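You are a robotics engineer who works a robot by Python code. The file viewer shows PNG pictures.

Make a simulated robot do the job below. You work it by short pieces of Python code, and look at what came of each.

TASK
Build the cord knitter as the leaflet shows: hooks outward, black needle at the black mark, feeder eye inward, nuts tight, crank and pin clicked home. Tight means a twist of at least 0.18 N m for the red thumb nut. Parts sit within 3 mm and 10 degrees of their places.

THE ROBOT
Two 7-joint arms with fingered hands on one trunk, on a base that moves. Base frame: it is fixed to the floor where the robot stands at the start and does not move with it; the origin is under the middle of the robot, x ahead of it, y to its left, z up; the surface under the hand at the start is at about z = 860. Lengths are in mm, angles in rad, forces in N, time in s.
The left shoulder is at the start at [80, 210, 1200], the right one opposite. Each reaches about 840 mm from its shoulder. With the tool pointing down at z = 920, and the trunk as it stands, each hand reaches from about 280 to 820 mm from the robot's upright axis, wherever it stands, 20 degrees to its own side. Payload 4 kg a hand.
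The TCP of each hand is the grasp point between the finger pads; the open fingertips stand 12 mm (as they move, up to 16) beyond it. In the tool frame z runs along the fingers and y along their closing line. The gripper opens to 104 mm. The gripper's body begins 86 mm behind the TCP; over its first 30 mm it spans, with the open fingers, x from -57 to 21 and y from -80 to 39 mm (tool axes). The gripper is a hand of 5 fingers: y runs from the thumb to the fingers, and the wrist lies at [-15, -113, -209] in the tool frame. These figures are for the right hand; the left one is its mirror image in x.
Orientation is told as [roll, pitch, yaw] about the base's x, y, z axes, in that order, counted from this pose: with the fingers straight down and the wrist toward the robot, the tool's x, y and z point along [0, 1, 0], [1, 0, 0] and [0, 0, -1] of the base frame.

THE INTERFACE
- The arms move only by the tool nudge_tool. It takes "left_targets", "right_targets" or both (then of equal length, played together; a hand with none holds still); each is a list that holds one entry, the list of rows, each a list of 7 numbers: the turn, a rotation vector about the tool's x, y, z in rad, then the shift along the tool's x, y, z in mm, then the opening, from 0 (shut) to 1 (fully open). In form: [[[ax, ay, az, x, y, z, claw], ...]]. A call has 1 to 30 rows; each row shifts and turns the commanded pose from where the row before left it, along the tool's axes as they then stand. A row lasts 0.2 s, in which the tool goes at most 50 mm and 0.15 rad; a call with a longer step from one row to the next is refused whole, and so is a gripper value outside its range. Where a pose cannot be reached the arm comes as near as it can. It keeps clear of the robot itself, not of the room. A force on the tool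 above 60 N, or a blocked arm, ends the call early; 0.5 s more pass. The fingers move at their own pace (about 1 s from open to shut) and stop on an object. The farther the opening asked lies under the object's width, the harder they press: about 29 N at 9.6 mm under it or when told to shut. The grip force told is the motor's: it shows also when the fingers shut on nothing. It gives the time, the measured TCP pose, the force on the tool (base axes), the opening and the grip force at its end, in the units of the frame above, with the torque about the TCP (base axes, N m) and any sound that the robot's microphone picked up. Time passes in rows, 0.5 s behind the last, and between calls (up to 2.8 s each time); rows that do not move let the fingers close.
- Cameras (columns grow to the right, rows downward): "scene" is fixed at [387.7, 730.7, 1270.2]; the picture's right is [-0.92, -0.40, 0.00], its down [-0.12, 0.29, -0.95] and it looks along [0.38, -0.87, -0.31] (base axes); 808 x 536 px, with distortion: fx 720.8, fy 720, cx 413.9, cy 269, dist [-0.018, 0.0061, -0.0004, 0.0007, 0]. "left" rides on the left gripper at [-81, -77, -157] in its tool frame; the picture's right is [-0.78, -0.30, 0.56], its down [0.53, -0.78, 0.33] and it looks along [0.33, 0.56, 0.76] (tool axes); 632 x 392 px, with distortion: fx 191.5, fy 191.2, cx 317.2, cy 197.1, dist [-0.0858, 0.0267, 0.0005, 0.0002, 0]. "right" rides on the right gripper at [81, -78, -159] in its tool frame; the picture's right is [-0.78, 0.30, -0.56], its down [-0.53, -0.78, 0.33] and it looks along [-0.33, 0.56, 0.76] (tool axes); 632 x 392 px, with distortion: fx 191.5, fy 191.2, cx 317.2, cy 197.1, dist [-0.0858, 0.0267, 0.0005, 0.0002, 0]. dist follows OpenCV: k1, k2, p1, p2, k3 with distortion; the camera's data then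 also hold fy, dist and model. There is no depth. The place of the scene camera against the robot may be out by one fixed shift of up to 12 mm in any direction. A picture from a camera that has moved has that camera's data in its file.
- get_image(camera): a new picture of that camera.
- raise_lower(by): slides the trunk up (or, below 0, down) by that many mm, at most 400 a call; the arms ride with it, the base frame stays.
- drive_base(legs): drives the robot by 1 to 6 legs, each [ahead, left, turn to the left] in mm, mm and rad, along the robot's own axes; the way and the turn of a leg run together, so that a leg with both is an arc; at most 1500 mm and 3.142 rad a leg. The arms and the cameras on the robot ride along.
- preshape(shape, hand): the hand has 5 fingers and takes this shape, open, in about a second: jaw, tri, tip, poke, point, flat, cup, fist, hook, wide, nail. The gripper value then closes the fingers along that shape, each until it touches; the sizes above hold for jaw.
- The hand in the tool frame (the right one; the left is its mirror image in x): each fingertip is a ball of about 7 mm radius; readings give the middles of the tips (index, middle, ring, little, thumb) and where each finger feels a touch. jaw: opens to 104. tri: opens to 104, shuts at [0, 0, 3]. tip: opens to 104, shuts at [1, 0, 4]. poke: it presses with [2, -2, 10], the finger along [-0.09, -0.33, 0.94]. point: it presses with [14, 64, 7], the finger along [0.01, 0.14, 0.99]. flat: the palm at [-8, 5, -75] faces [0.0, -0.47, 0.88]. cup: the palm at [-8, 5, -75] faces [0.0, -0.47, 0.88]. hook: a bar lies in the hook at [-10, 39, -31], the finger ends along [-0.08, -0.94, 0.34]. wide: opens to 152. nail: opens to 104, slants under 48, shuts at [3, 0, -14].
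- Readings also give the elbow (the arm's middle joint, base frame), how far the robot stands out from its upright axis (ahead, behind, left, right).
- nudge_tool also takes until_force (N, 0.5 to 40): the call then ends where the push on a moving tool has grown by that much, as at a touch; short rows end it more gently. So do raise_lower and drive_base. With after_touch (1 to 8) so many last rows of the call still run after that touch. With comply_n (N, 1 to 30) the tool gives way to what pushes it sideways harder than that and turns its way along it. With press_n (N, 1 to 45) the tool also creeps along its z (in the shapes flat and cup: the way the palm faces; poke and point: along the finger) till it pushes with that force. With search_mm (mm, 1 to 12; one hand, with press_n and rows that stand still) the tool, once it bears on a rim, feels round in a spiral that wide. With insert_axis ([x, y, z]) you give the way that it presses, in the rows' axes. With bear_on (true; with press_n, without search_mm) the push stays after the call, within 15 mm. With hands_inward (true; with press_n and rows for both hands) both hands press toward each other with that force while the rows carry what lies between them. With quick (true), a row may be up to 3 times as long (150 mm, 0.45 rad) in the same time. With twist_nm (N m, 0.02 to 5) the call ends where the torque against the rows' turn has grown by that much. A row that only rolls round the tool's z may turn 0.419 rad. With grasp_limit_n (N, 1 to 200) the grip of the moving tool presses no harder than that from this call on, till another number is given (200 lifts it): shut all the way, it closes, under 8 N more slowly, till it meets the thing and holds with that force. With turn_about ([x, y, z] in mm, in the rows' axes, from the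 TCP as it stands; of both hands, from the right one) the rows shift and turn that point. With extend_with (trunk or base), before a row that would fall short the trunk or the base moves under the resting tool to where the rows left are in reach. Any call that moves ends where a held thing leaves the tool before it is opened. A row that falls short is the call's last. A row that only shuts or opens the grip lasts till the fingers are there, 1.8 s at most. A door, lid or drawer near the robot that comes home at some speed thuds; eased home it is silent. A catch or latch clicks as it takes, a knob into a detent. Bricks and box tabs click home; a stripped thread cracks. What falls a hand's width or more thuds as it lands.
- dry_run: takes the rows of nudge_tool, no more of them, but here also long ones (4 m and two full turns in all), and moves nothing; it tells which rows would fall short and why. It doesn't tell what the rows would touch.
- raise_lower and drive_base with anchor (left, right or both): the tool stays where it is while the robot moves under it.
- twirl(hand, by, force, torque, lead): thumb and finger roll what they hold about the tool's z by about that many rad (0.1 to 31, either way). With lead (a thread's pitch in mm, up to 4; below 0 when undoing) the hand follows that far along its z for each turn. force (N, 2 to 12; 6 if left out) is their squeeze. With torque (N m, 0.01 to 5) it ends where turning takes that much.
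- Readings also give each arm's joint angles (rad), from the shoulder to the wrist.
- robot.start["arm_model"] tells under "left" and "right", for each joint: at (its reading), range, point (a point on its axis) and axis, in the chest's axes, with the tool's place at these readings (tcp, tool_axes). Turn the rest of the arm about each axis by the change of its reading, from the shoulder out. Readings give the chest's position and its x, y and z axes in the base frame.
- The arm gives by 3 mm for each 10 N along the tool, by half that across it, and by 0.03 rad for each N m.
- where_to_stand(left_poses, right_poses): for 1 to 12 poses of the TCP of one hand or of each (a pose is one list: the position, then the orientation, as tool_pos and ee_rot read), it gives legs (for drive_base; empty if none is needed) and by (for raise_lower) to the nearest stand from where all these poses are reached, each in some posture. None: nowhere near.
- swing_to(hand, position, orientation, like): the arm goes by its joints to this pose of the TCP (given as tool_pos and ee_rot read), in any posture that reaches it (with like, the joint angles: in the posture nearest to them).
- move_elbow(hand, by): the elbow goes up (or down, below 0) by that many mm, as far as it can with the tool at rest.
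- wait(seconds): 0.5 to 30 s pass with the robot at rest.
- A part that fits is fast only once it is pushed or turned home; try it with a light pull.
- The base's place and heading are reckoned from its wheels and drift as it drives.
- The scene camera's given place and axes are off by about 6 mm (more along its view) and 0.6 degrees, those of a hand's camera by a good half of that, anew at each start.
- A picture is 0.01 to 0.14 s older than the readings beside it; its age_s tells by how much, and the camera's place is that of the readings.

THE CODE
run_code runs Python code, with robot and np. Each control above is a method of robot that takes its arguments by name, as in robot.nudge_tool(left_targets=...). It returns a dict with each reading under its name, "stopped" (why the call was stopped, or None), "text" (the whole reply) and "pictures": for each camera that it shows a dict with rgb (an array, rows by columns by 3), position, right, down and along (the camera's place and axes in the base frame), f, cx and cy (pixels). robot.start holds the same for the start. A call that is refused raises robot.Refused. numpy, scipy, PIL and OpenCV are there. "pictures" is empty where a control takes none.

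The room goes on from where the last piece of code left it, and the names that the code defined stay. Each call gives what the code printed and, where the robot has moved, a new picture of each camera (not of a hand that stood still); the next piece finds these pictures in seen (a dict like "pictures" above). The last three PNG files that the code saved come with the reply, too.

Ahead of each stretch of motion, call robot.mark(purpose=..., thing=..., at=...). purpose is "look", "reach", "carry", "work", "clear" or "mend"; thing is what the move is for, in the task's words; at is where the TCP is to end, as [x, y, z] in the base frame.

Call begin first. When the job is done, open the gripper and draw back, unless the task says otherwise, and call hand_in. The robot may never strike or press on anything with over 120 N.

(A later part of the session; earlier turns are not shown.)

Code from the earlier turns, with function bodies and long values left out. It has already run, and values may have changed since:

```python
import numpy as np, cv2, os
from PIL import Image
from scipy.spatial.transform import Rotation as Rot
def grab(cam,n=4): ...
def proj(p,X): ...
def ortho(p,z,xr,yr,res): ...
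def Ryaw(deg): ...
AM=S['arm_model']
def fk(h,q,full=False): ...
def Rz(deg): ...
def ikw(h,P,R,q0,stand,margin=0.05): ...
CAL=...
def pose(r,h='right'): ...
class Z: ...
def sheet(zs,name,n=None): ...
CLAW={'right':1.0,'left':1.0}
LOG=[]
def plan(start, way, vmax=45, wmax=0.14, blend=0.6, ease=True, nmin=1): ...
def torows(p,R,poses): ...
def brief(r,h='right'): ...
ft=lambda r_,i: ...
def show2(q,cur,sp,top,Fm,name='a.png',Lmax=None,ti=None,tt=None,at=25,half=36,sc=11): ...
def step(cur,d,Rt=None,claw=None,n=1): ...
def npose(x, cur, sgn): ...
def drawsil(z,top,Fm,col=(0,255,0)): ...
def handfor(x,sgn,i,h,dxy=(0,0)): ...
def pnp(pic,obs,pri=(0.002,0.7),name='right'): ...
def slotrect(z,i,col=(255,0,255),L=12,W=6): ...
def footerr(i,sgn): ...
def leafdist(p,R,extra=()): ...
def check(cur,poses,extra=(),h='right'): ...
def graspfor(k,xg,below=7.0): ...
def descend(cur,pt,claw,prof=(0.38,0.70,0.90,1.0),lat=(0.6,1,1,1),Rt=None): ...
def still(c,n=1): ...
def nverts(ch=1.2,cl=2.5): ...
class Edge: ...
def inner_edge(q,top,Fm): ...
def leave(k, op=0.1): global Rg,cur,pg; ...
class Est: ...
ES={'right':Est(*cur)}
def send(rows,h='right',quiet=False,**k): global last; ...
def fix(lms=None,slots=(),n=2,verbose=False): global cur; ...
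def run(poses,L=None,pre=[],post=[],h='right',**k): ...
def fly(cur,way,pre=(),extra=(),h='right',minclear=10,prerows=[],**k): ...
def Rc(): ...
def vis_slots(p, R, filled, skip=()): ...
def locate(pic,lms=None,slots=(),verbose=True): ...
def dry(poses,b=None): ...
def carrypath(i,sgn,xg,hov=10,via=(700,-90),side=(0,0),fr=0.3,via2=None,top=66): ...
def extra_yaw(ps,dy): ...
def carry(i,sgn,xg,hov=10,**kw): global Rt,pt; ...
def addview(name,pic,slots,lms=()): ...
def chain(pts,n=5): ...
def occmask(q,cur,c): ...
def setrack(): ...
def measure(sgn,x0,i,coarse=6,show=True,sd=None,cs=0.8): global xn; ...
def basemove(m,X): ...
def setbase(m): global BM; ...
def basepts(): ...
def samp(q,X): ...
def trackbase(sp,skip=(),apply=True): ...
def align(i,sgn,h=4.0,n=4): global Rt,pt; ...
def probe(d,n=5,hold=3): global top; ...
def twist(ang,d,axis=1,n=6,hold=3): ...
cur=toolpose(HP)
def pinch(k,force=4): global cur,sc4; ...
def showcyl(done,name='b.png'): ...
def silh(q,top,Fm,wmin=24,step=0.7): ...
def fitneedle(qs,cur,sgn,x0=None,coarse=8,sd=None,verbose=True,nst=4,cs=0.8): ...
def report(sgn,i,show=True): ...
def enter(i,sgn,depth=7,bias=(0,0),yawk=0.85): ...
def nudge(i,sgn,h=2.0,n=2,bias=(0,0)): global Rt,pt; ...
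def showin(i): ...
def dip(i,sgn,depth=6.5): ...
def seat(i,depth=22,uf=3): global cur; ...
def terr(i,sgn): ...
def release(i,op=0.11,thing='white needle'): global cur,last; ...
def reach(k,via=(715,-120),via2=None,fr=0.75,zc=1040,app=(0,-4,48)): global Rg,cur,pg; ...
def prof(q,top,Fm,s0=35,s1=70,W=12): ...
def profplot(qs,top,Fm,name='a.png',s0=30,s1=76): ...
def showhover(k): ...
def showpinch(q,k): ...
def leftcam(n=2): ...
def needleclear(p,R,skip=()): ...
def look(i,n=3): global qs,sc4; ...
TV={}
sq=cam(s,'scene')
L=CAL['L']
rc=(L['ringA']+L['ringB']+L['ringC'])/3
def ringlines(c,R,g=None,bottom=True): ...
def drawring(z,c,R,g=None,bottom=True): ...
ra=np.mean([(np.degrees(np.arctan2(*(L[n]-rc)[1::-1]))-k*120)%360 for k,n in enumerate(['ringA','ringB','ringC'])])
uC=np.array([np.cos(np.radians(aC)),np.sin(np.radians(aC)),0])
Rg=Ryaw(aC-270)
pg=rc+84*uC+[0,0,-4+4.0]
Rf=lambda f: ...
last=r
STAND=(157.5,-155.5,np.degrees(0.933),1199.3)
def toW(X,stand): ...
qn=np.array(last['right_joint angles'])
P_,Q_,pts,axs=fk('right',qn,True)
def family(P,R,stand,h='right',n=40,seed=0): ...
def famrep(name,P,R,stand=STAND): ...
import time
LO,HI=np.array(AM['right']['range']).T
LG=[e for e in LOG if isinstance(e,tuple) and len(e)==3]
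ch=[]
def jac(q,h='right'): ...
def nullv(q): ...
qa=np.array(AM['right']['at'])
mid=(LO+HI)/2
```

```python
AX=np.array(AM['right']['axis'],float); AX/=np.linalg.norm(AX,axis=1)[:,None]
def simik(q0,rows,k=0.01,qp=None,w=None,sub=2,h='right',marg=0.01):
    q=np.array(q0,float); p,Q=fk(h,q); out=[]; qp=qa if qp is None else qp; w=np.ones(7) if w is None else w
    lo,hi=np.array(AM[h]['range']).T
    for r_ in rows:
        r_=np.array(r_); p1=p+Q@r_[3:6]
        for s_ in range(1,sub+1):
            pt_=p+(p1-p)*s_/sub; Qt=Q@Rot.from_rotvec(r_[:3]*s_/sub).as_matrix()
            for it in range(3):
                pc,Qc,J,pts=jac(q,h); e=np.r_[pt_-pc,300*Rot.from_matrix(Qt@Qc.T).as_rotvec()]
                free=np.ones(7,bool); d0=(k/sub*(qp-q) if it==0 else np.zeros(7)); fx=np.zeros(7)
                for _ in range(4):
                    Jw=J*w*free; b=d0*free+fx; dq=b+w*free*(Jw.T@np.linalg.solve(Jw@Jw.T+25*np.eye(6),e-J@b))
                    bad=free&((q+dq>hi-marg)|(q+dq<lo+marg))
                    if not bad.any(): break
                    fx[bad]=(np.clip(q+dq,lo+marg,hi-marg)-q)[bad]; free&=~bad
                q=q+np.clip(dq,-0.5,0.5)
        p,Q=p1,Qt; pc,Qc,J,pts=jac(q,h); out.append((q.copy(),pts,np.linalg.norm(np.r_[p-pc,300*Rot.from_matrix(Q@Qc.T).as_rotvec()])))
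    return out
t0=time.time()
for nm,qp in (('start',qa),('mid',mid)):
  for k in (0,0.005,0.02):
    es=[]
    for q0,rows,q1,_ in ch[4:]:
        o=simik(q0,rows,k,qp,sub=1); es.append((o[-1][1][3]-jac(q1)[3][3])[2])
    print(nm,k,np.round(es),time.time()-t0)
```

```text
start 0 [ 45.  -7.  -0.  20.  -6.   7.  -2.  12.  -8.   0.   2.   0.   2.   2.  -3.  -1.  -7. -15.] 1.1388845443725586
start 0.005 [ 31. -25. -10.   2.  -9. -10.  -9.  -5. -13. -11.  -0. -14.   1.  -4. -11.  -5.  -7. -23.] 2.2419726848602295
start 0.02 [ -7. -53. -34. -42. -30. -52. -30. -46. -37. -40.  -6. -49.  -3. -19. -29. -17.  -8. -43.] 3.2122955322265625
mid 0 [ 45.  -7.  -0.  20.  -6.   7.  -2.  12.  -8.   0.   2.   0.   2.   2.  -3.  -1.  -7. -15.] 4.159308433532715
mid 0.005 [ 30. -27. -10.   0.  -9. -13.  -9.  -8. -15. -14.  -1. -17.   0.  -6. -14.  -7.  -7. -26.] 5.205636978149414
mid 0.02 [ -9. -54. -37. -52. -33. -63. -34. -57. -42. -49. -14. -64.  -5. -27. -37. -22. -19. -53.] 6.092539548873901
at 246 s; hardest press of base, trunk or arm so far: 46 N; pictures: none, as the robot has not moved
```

```python
OBST={'spool':(np.array([498.,-381,869]),np.array([498.,-381,905]),27),'pin':(np.array([836.5,-400,869]),np.array([836.5,-400,948]),8),'needles':(np.array([651.,192,900]),np.array([651.,192,975]),62)}
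def segd(a,b,c,d):
    s=np.linspace(0,1,12)[:,None]; A=a+s*(b-a); u=d-c; t=np.clip((A-c)@u/(u@u+1e-9),0,1)[:,None]; return np.linalg.norm(A-(c+t*u),axis=1).min()
def leafd(X):
    A=CAL['L']['lfBR']; up=CAL['L']['lfTR']-A; H=np.linalg.norm(up); up=up/H; w=np.array([0.09,0.996,0]); w=w-up*(w@up); w/=np.linalg.norm(w); X=np.atleast_2d(X)-A
    a=np.clip(X@up,0,H); b=np.clip(X@w,0,430); return np.linalg.norm(X-np.outer(a,up)-np.outer(b,w),axis=1).min()
def armclear(pts,stand):
    W=toW(pts,stand); caps=[(W[2],W[3],52),(W[3],W[3],72),(W[3],W[4],58),(W[4],W[5],48),(W[5],W[5],62),(W[5],W[6],48)]; o={}
    for n,(c,d,r) in OBST.items(): o[n]=min(segd(a,b,c,d)-r-ra_ for a,b,ra_ in caps)
    o['table']=min([X[2]-ra_-890 if X[0]+ra_>455 else 999 for a,b,ra_ in caps for X in(a,b)])
    o['leaflet']=min(leafd(a+np.linspace(0,1,8)[:,None]*(b-a))-ra_ for a,b,ra_ in caps)
    return o
def simrows(q0,rows,stand):
    o=simik(q0,rows,0,sub=1); cl=[armclear(x[1],stand) for x in o]; m={k:min(c[k] for c in cl) for k in cl[0]}; k=min(m,key=m.get)
    return dict(q=o[-1][0],err=max(x[2] for x in o),clear=m[k],what=k,elbow=toW(o[-1][1][3],stand),lim=min((np.minimum(x[0]-LO,HI-x[0])).min() for x in o),all=o)
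def wpose(q,stand):
    p,Q=fk('right',q); return toW(p,stand),Rz(stand[2])@Q
def simway(q0,stand,way,verbose=True,name=''):
    p,R=wpose(q0,stand); poses=plan((p,R,0),[(np.array(a,float),b,0) for a,b in way],vmax=40,wmax=0.14,blend=0,ease=False); o=simrows(q0,torows(p,R,poses),stand)
    if verbose: print('%-10s err %.1f clear %.0f %-8s lim %.2f elbow %s q %s'%(name,o['err'],o['clear'],o['what'],o['lim'],o['elbow'].round(),o['q'].round(2)))
    return o['q']
def seq(stand,q0):
    Y=Ryaw
    q=simway(q0,stand,[((690,-244,925),Y(54)),((690,-244,883),Y(54))],name='ring')
    q=simway(q,stand,[((690,-244,960),Y(54)),((700,-100,1040),Y(54)),((720,145,1040),Y(56)),((720,145,960),Y(56))],name='ring on')
    for nm,N,Sd,yw in (('nut1',(753,-221),(723,143),40),('nut2',(786,-351),(657,280),40),('nut3',(749,-394),(572,154),40)):
        p,R=wpose(q,stand)
        q=simway(q,stand,[((p[0],p[1],1040),R),((700,-120,1020),Y(20)),((*N,920),Y(10)),((*N,878),Y(10))],name=nm)
        q=simway(q,stand,[((*N,930),Y(10)),((700,-120,1030),Y(20)),((*Sd,1040),Y(yw)),((*Sd,968),Y(yw))],name=nm+' on')
    return q
for dz in (120,200):
    print('trunk',dz); qq=seq((*STAND[:3],STAND[3]+dz),qn)
```

```text
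trunk 120
ring       err 0.0 clear 61 table    lim 0.01 elbow [ 370. -222. 1022.] q [ 1.86  0.07 -0.48  1.68  0.66 -1.59 -1.32]
ring on    err 0.0 clear 62 table    lim 0.02 elbow [ 534. -206. 1068.] q [ 0.79  0.6  -0.86  1.46  0.42 -1.21  0.07]
nut1       err 0.0 clear 61 table    lim 0.21 elbow [ 354. -209. 1023.] q [ 1.66 -0.01 -0.57  1.72  0.22 -1.11 -0.37]
nut1 on    err 0.0 clear 62 table    lim 0.22 elbow [ 538. -201. 1071.] q [ 0.76  0.61 -0.91  1.5   0.22 -1.29  0.44]
nut2       err 0.0 clear 62 table    lim 0.01 elbow [ 406. -270. 1029.] q [ 1.86  0.27 -0.51  1.46  0.5  -1.17 -0.64]
nut2 on    err 0.0 clear 45 needles  lim 0.02 elbow [ 560.  -98. 1116.] q [ 0.3   0.85 -0.92  1.16  0.2  -1.26  0.8 ]
nut3       err 0.0 clear 62 table    lim 0.01 elbow [ 401. -257. 1026.] q [ 1.86  0.23 -0.29  1.49  0.54 -1.26 -0.84]
nut3 on    err 0.0 clear 61 table    lim 0.01 elbow [ 481. -199. 1042.] q [ 0.63  0.39 -1.07  1.8  -0.07 -1.5   0.72]
trunk 200
ring       err 0.0 clear 98 table    lim 0.01 elbow [ 365. -214. 1102.] q [ 1.85  0.04 -0.47  1.43  0.66 -1.38 -1.49]
ring on    err 0.0 clear 74 needles  lim 0.01 elbow [ 514. -213. 1136.] q [ 0.81  0.52 -0.93  1.29  0.39 -0.97  0.03]
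nut1       err 0.0 clear 93 table    lim 0.21 elbow [ 348. -203. 1103.] q [ 1.65 -0.03 -0.54  1.48  0.26 -0.85 -0.47]
nut1 on    err 0.0 clear 73 needles  lim 0.22 elbow [ 519. -211. 1139.] q [ 0.8   0.53 -1.01  1.34  0.17 -1.05  0.47]
nut2       err 0.0 clear 90 pin      lim 0.01 elbow [ 402. -264. 1108.] q [ 1.84  0.25 -0.52  1.22  0.56 -0.93 -0.77]
nut2 on    err 0.0 clear 45 needles  lim 0.01 elbow [ 551. -104. 1186.] q [ 0.29  0.8  -1.03  0.98  0.17 -1.04  0.89]
nut3       err 0.0 clear 82 needles  lim 0.01 elbow [ 397. -252. 1105.] q [ 1.85  0.21 -0.3   1.24  0.59 -1.03 -0.99]
nut3 on    err 0.0 clear 104 needles  lim 0.01 elbow [ 461. -223. 1115.] q [ 0.81  0.3  -1.29  1.63 -0.15 -1.24  0.78]
at 246 s; hardest press of base, trunk or arm so far: 46 N; pictures: none, as the robot has not moved
```

```python
ims=[ortho(TV['F5h'],880,(540,860),(-440,-270),0.3),ortho(TV['F5p'],880,(540,860),(-440,-270),0.3)]
def grid(im,xr,yr,res,st=20):
    im=im.copy()
    for x in np.arange(np.ceil(xr[0]/st)*st,xr[1],st): v=int((xr[1]-x)/res); cv2.line(im,(0,v),(8,v),(255,255,0),1); cv2.putText(im,'%d'%x,(10,v+4),0,0.4,(255,255,0),1)
    for y in np.arange(np.ceil(yr[0]/st)*st,yr[1],st): u=int((yr[1]-y)/res); cv2.line(im,(u,0),(u,8),(255,255,0),1); cv2.putText(im,'%d'%y,(u-16,20),0,0.4,(255,255,0),1)
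    return im
Image.fromarray(np.hstack([grid(i,(540,860),(-440,-270),0.3) for i in ims])).save('a.png')
sheet([Z(sq,[640,-375,878],(50,24),14)],'b.png')
lf=TV['ringh']; sheet([Z(sq,(200,340),(200,150),4)],'c.png')
```

```text
at 246 s; hardest press of base, trunk or arm so far: 46 N; pictures: a.png, b.png, c.png
```

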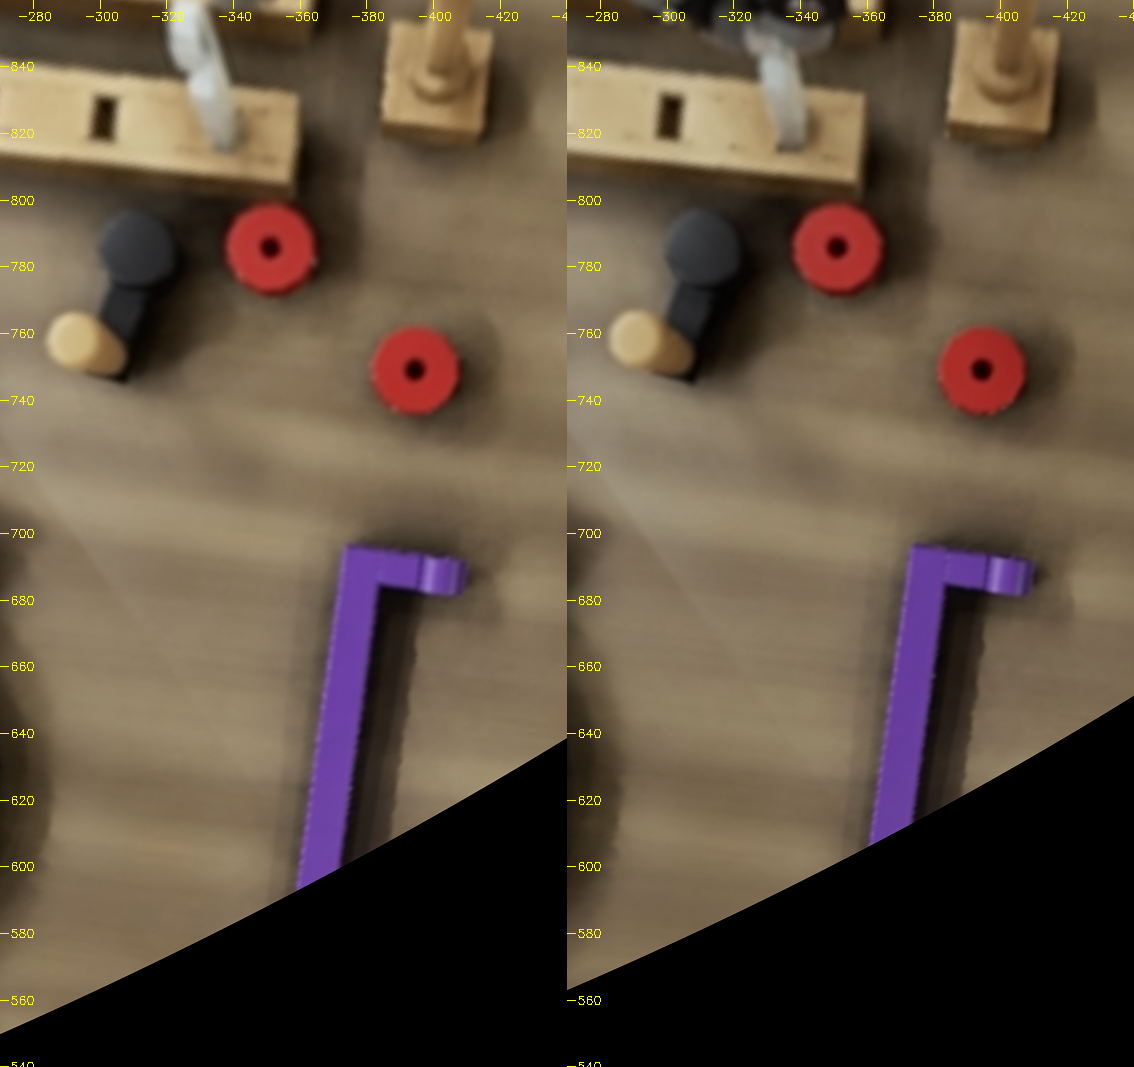

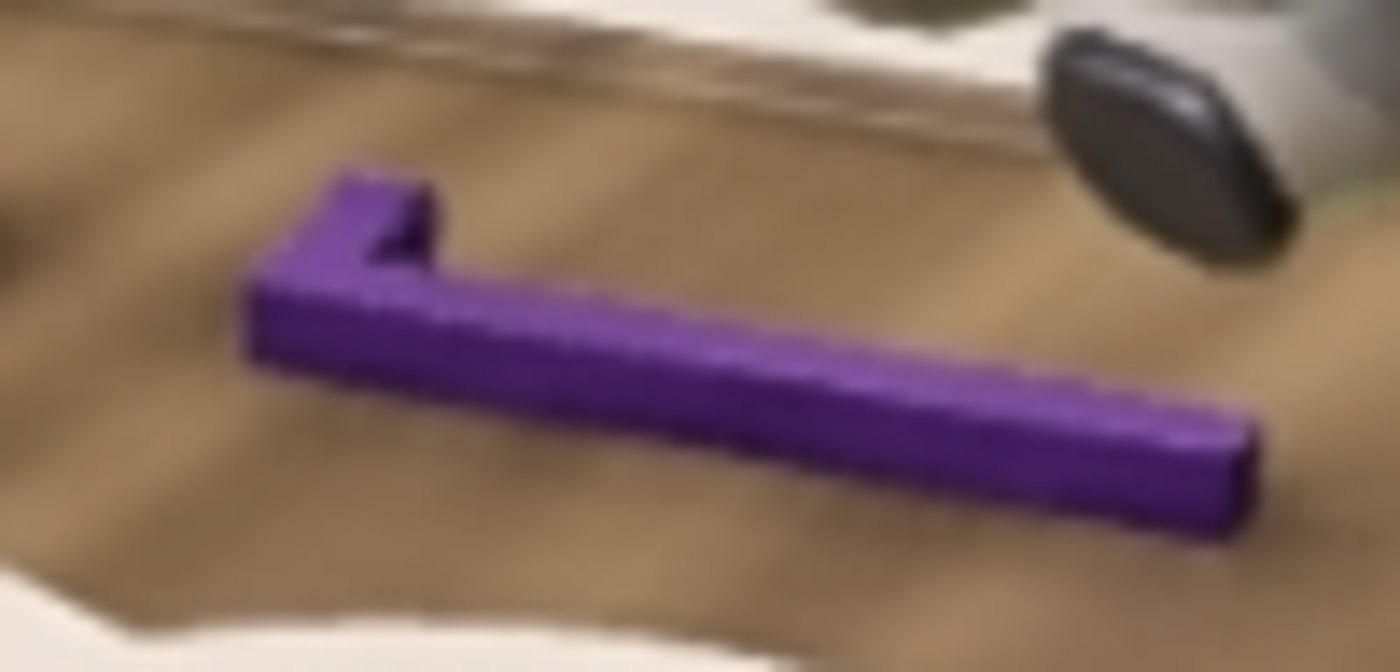

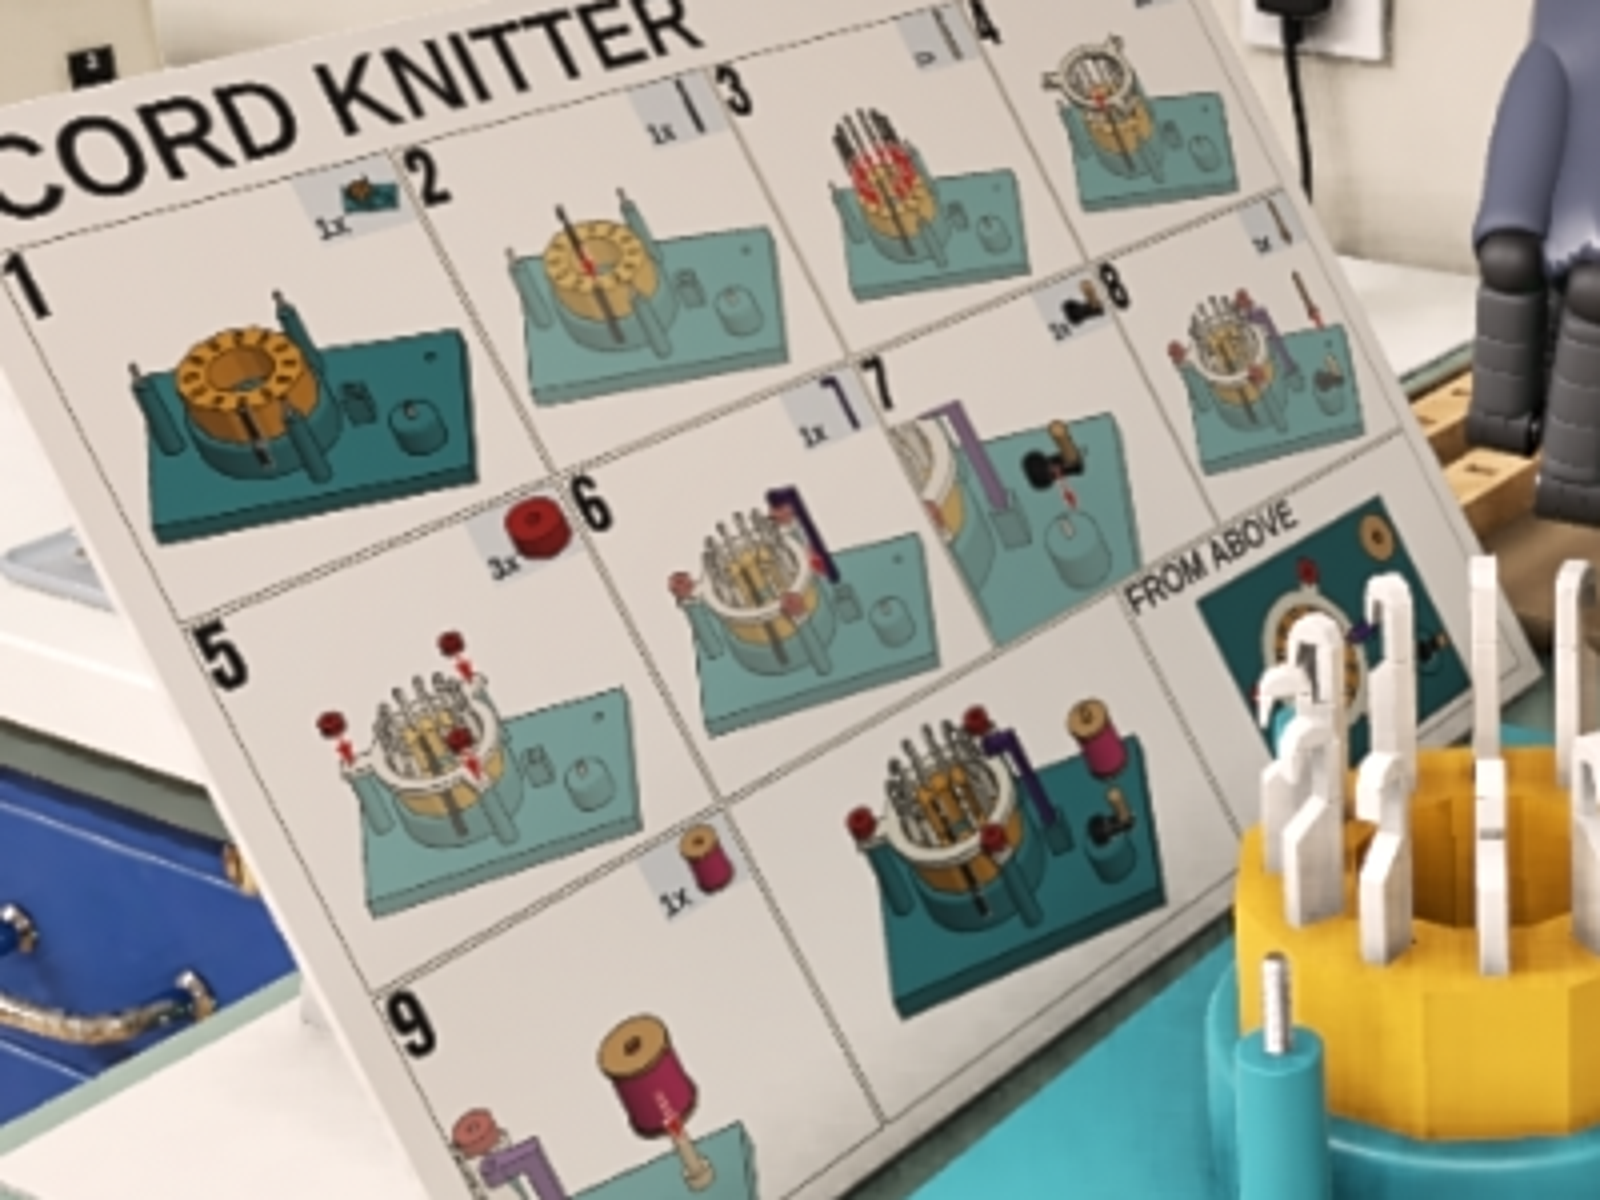

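```python
fa=-7.3; fu=np.array([np.cos(np.radians(fa)),np.sin(np.radians(fa)),0]); fav=np.array([fu[1],-fu[0],0]); fn=np.cross(fu,fav)
F0_=np.c_[fu,fav,fn]; a1=np.array([np.cos(np.radians(85.7)),np.sin(np.radians(85.7)),0]); F1_=np.c_[[0,0,1.],a1,np.cross([0,0,1.],a1)]
head=np.array([695.5,-378.5,875]); sock=L['socket'].copy()
def fgrasp(th,sy,s=25):
    t=np.array([-np.cos(np.radians(th)),0,np.sin(np.radians(th))]); y=np.array([0,sy,0.]); T=np.c_[np.cross(y,t),y,t]
    return (head-s*fu,F0_@T),(np.array([sock[0],sock[1],1005-s]),F1_@T)
def family(P,R,stand,h='right'):
    out=[]
    q0s=[np.array([a,b,c,1.5,e,-1.4,d]) for a in (0.3,1.5) for b in (0.5,1.6) for c in(-1.8,-0.6) for e in (0,1.5) for d in (-2.2,0,2.2)]
    for q0 in q0s:
        q,e=ikw(h,P,R,q0,stand,0.03)
        if e<1.0:
            pts=fk(h,q,True)[2]; c=armclear(pts,stand); out.append((min(c.values()),toW(pts[3],stand),q))
    out.sort(key=lambda t:-t[0]); return out
for dz in (100,200):
  st=(*STAND[:3],STAND[3]+dz)
  for th in (35,45,60):
    for sy in (1,-1):
        a,b=fgrasp(th,sy); fa_,fb_=family(*a,st),family(*b,st)
        print(dz,th,sy,'pick',len(fa_),(round(fa_[0][0]),fa_[0][2].round(2)) if fa_ else '','place',len(fb_),(round(fb_[0][0]),fb_[0][2].round(2)) if fb_ else '')
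```

```text
100 35 1 pick 27 (37, array([ 1.37,  1.17, -2.17,  0.6 ,  1.44, -1.94,  1.62])) place 45 (69, array([ 0.95,  1.62, -2.3 ,  1.23, -0.07,  0.81,  2.13]))
100 35 -1 pick 0  place 0 
100 45 1 pick 27 (56, array([ 1.49,  1.27, -2.21,  0.88,  1.47, -1.83,  1.85])) place 42 (33, array([ 0.97,  1.46, -2.16,  1.06, -0.2 ,  1.03,  2.25]))
100 45 -1 pick 0  place 0 
100 60 1 pick 27 (77, array([ 1.73,  1.2 , -1.98,  1.21,  1.1 , -1.85,  2.09])) place 43 (-16, array([ 0.91,  1.29, -2.08,  0.78, -0.17,  1.32,  2.31]))
100 60 -1 pick 45 (60, array([ 1.84,  1.31, -2.31,  0.67,  2.58, -1.54, -1.75])) place 0 
200 35 1 pick 0  place 45 (68, array([ 0.91,  1.31, -2.25,  0.98, -0.24,  0.83,  2.06]))
200 35 -1 pick 0  place 0 
200 45 1 pick 27 (56, array([ 1.28,  0.97, -2.12,  0.36,  1.35, -1.68,  1.67])) place 42 (33, array([ 0.87,  1.2 , -2.17,  0.76, -0.22,  1.07,  2.09]))
200 45 -1 pick 0  place 0 
200 60 1 pick 27 (77, array([ 1.62,  0.96, -1.93,  0.86,  0.93, -1.68,  2.01])) place 45 (-16, array([ 0.67,  1.03, -2.07,  0.26, -0.13,  1.5 ,  2.13]))
200 60 -1 pick 0  place 0
at 246 s; hardest press of base, trunk or arm so far: 46 N; pictures: none, as the robot has not moved
```

```python
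lq=leftcam(); print(lq['position'],lq['along'])
for dz in (0,130):
    q=dict(lq); q['position']=lq['position']+[0,0,dz]
    for n in ('stud1','stud2','stud3','socket','shaft','pinhole'):
        X=L[n]; u=proj(q,X)[0]; print(dz,n,u.round(),[float(np.linalg.norm(proj(q,X+d)[0]-u).round(2)) for d in np.eye(3)])
Image.fromarray(lq['rgb']).resize((1264,784),Image.BICUBIC).save('a.png')
qq=seq((*STAND[:3],STAND[3]+130),qn)
```

```text
[ 436.56  262.07 1348.55] [ 0.06  0.64 -0.76]
0 stud1 [488. 151.] [0.54, 0.72, 0.31]
0 stud2 [594. 225.] [0.79, 1.66, 0.61]
0 stud3 [683. 113.] [1.03, 2.76, 1.52]
0 socket [668. 202.] [0.81, 2.34, 1.07]
0 shaft [879. 279.] [1.29, 7.04, 3.76]
0 pinhole [990. 172.] [1.6, 8.12, 4.84]
130 stud1 [479. 181.] [0.42, 0.54, 0.18]
130 stud2 [546. 240.] [0.54, 0.89, 0.25]
130 stud3 [589. 167.] [0.55, 1.08, 0.47]
130 socket [589. 222.] [0.51, 1.05, 0.38]
130 shaft [655. 267.] [0.63, 1.9, 0.78]
130 pinhole [700. 211.] [0.65, 2.13, 1.01]
ring       err 0.0 clear 72 table    lim 0.01 elbow [ 369. -220. 1032.] q [ 1.86  0.06 -0.48  1.65  0.66 -1.57 -1.34]
ring on    err 0.0 clear 72 table    lim 0.02 elbow [ 530. -207. 1076.] q [ 0.79  0.58 -0.86  1.45  0.41 -1.18  0.06]
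nut1       err 0.0 clear 73 table    lim 0.21 elbow [ 352. -207. 1033.] q [ 1.65 -0.02 -0.56  1.7   0.22 -1.08 -0.38]
nut1 on    err 0.0 clear 71 table    lim 0.22 elbow [ 534. -202. 1078.] q [ 0.76  0.6  -0.92  1.49  0.21 -1.26  0.44]
nut2       err 0.0 clear 71 table    lim 0.01 elbow [ 404. -268. 1039.] q [ 1.86  0.26 -0.51  1.44  0.5  -1.14 -0.66]
nut2 on    err 0.0 clear 45 needles  lim 0.01 elbow [ 558. -100. 1124.] q [ 0.3   0.84 -0.93  1.14  0.19 -1.23  0.81]
nut3       err 0.0 clear 71 table    lim 0.01 elbow [ 400. -255. 1036.] q [ 1.86  0.22 -0.29  1.46  0.54 -1.23 -0.86]
nut3 on    err 0.0 clear 71 table    lim 0.01 elbow [ 477. -202. 1050.] q [ 0.65  0.37 -1.09  1.79 -0.08 -1.46  0.72]
at 246 s; hardest press of base, trunk or arm so far: 46 N; pictures: a.png
```

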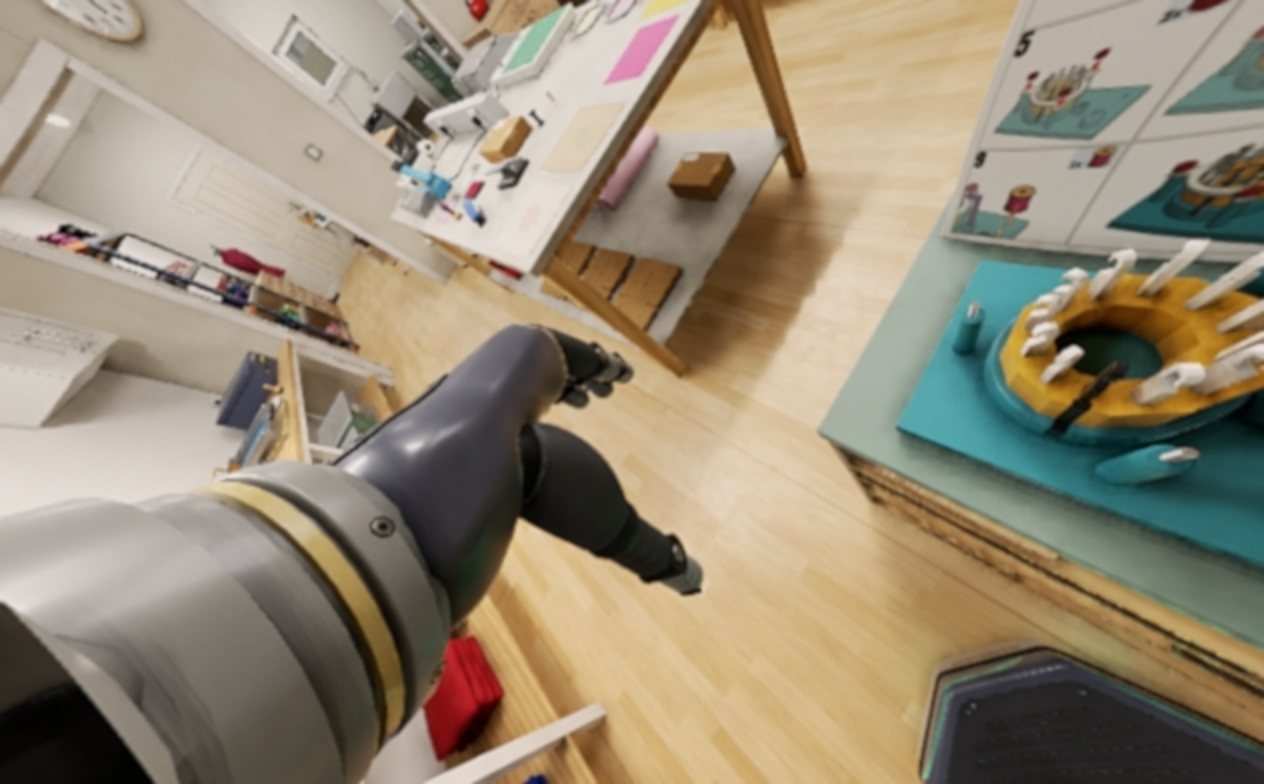

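```python
robot.mark(purpose='mend',thing='white ring',at=(cur[0]+[0,0,130]).tolist())
r=robot.raise_lower(by=130); last=r; brief(r); print(r['chest position'],r['left_tool_pos'],r['robot x, y, heading'])
def stand_now(r=None):
    r=r or last; x,y,h=r['robot x, y, heading']; return (x,y,np.degrees(h),r['chest position'][2])
STAND=stand_now()
def armcheck(rows,minarm=25):
    o=simrows(last['right_joint angles'],rows,stand_now()); print('arm: err %.1f clear %.0f (%s) lim %.2f elbow %s q %s'%(o['err'],o['clear'],o['what'],o['lim'],o['elbow'].round(),o['q'].round(2)))
    return o['clear']>=minarm
def fly(cur,way,pre=(),extra=(),h='right',minclear=10,prerows=[],minarm=25,go=True,**k):
    b=ES[h].base(100); st=pre[-1] if len(pre) else (b[0],b[1],CLAW[h])
    pk={a:k.pop(a) for a in('vmax','wmax','blend','ease','nmin') if a in k}; pk.setdefault('vmax',46)
    poses=list(pre)+plan(st,way,**pk); m=check(cur,poses,extra)
    rows=prerows+torows(b[0],b[1],poses); t=robot.dry_run(**{h+'_targets':[rows[:30]]})['text'].split('\n')[0]
    print(len(rows),'rows; leaflet clearance %.0f;'%m,t); ok=armcheck(rows,minarm)
    if not go: return poses
    if m<minclear or 'every row' not in t or len(rows)>30 or not ok: raise RuntimeError('path not sent')
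    return send(rows,h,**k)
ES['right']=Est(*pose(r)); ES['right'].L=0
TV['up']=q=fix(n=4,verbose=True); ES['right']=Est(*cur); ES['right'].L=0; print(cur[0])
s=grab('scene',3); trackbase(s,apply=False)
```

```text
t 247.7 stop None pos [ 667.1 -144.1 1137.2] rpy [-2.12 -0.34 63.71] F [-0.5, -0.1, 0.1] M [0.02, -0.01, -0.02] w 102.9 g 0.1 elbow [489.6, -390.4, 1116.8] q [1.85, 0.817, -0.904, 2.161, 1.265, -1.794, -0.283] tips [8.1, 56.0, 4.4] [0.2, -60.3, 1.1] {'hardest press of base, trunk or arm so far': '46 N', 'stops so far': 1}
[162.4, -150.4, 1328.8] [421.2, 378.7, 1312.4] [157.5, -155.4, 0.933]
pnp [ 0.03  0.02 -0.04] [ 1.01 -0.73 -1.03] res {'ringA': 0.11, 'ringB': 0.05, 'ringC': 0.1, 'nut2': 0.3}
[ 666.24 -143.43 1138.1 ]
base [-0.08 -2.62  0.57] change [-0.01 -0.01 -0.01] {'front': 0.2, 'left': 0.18, 'rightedge': 0.11, 'stud1': 0.09, 'stud2': 0.21}
at 248 s; hardest press of base, trunk or arm so far: 46 N; pictures: scene, right, left
```

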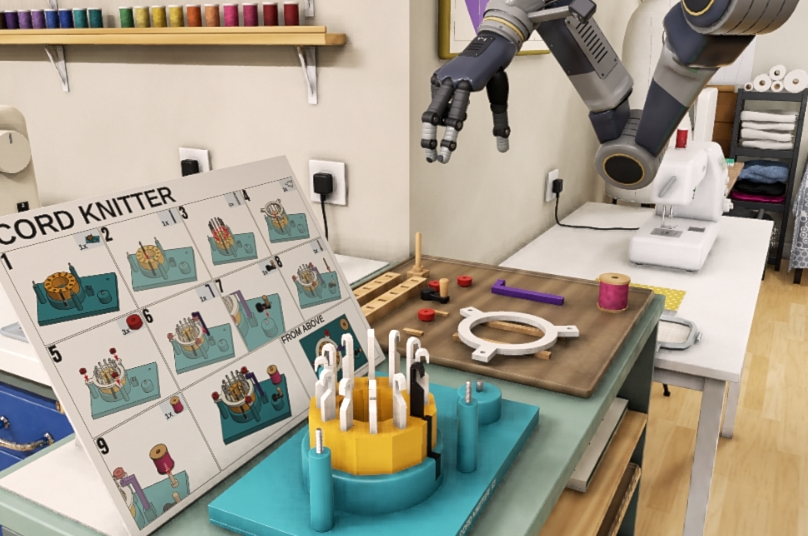

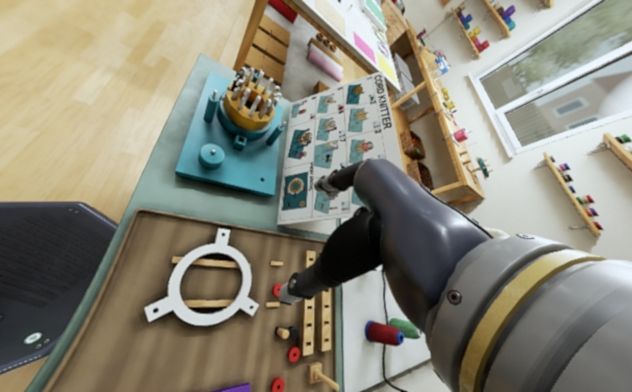

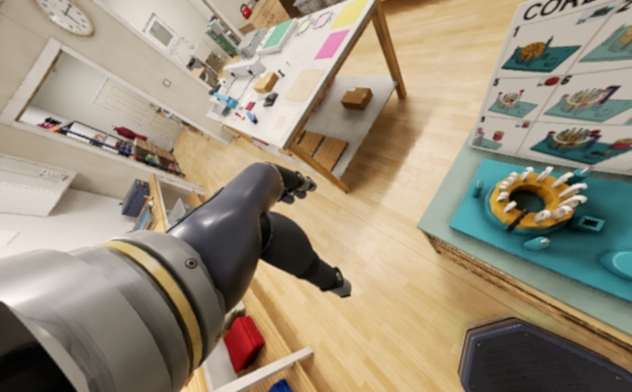

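```python
SC1=grab('scene',8); LQ2=grab('left',6)
pg=rc+85.5*uC+[0,0,-4+4.0]
robot.mark(purpose='reach',thing='white ring',at=pg.tolist())
r=fly(cur,[(pg+[-4,18,85],Rg,0.55),(pg+[0,0,24],Rg,0.40)],blend=0.8,vmax=42); print(r['right_fingertips'])
TV['ringh2']=q=fix(n=4,verbose=True); print('hover err',cur[0]-pg,np.degrees(Rot.from_matrix(cur[1]@Rg.T).as_rotvec()))
z=drawring(Z(q,pg,(70,60),7),rc,Rz(ra))
for i in (0,1,4): z.ball(cur[0]+cur[1]@ft(last,i),7,(0,0,255))
sheet([z],'a.png')
```

```text
8 rows; leaflet clearance 144; every row is in reach
arm: err 0.0 clear 72 (table) lim 0.01 elbow [ 373. -226. 1032.] q [ 1.86  0.09 -0.48  1.72  0.68 -1.64 -1.28]
t 250.3 stop None pos [ 692.9 -244.3  908.8] rpy [-0.06 -0.11 53.57] F [-0.9, 0.2, 0.4] M [0.0, 0.01, -0.04] w 42.4 g 0.0 elbow [376.9, -221.1, 1029.6] q [1.62, 0.082, -0.237, 1.724, 0.656, -1.644, -1.285] tips [9.2, 26.5, 4.0] [0.1, -28.9, 3.6] {"right joints allow a turn about the tool's z of": [2.443, -2.967], 'hardest press of base, trunk or arm so far': '46 N', 'stops so far': 1}
[[9.2, 26.5, 4.0], [-9.0, 28.3, 3.7], [-25.0, -7.6, -55.4], [-36.2, -7.8, -60.8], [0.1, -28.9, 3.6]]
pnp [ 0.03 -0.09  0.06] [ 0.1   0.51 -0.27] res {'ringA': 0.18, 'ringB': 0.11, 'ringC': 0.13, 'nut2': 0.07, 'nut3': 0.3}
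hover err [ 2.05  1.63 24.69] [ 0.02 -0.02 -0.03]
at 250 s; hardest press of base, trunk or arm so far: 46 N; pictures: scene, right, a.png
```

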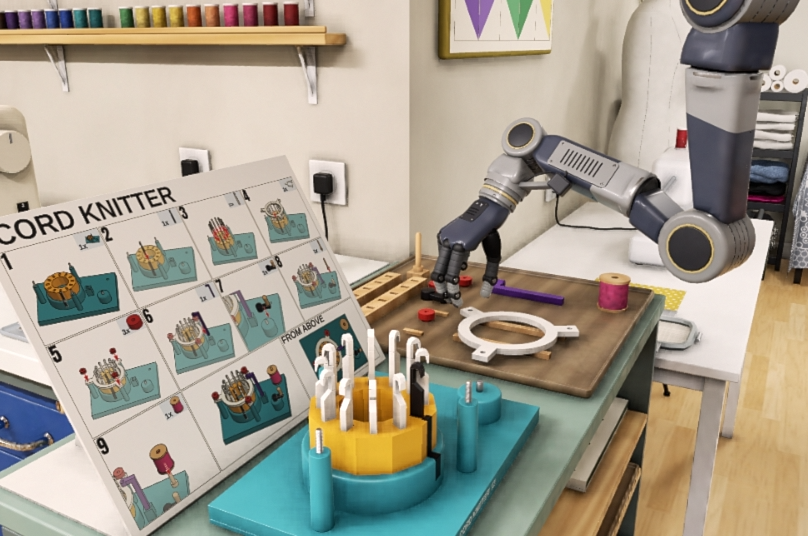

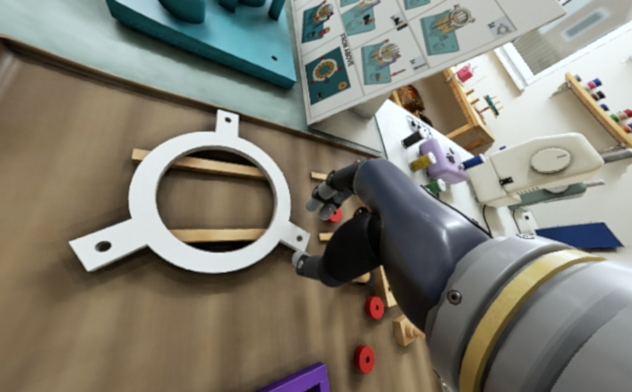

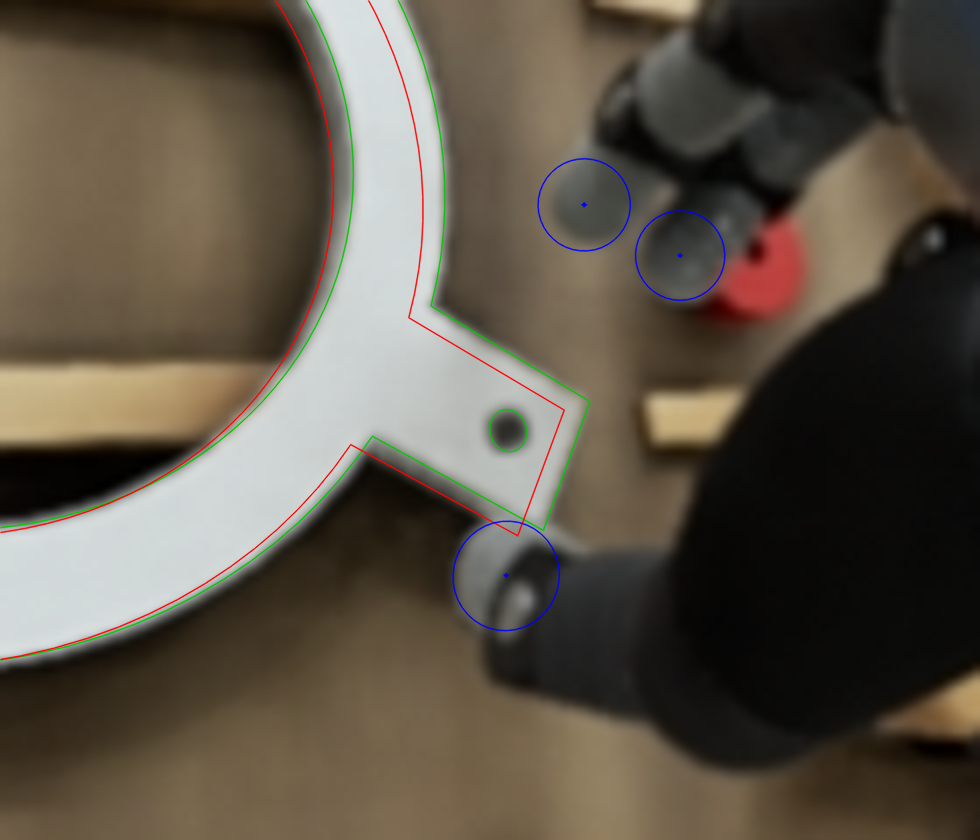

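```python
b=ES['right'].base(100)
r=run(descend(b,pg,0.33),quiet=True)
q=fix(verbose=True); e=cur[0]-pg; print('err',e,last['right_contact_force'],last.get('right_touch'))
if np.abs(e).max()>4: raise RuntimeError('far off')
rows=step(cur,-0.85*e,claw=0.29,n=1 if np.abs(e).max()<2.2 else 2) if np.abs(e).max()>0.9 else []
r=send(rows+still(0.0),grasp_limit_n=22); print(r['right_fingertips'])
q=fix(verbose=True); print('err',cur[0]-pg)
z=drawring(Z(q,pg,(70,60),7),rc,Rz(ra))
for i in (0,1,4): z.ball(cur[0]+cur[1]@ft(last,i),7,(0,0,255))
sheet([z],'a.png')
```

```text
pnp [0.19 0.   0.06] [ 1.41 -0.15  0.24] res {'ringA': 0.05, 'ringC': 0.11, 'nut3': 0.06}
err [-0.38  0.83 -0.69] [-0.4, -0.1, -0.3] None
t 252.9 stop None pos [ 691.3 -243.9  883.4] rpy [-0.06 -0.11 53.57] F [-0.6, 0.2, -0.8] M [0.05, -0.02, 0.0] w 14.7 g 21.8 elbow [369.5, -216.6, 1029.4] q [1.621, 0.054, -0.225, 1.665, 0.649, -1.583, -1.346] tips [8.3, 13.1, 3.4] [0.5, -17.9, 3.1] {'left_mean force': [-0.14, 0.08, 0.04], 'right_mean force': [-0.05, -0.16, 0.19], 'right_touch': [[8.5, 8.3, 4.2], [-10.8, 9.2, 3.0], None, None, [-0.3, -12.5, 3.2]], "right joints allow a turn about the tool's z of": [2.618, -2.793], 'hardest press of base, trunk or arm so far': '46 N', 'stops so far': 1}
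[[8.3, 13.1, 3.4], [-10.3, 12.8, 2.7], [-24.3, -7.5, -59.6], [-35.6, -6.6, -65.9], [0.5, -17.9, 3.1]]
pnp [ 0.25 -0.01  0.04] [ 0.75 -0.22  0.7 ] res {'ringA': 0.11, 'ringC': 0.37, 'nut3': 0.07}
err [-0.93  0.84  0.08]
at 253 s; hardest press of base, trunk or arm so far: 46 N; pictures: scene, right, a.png
```

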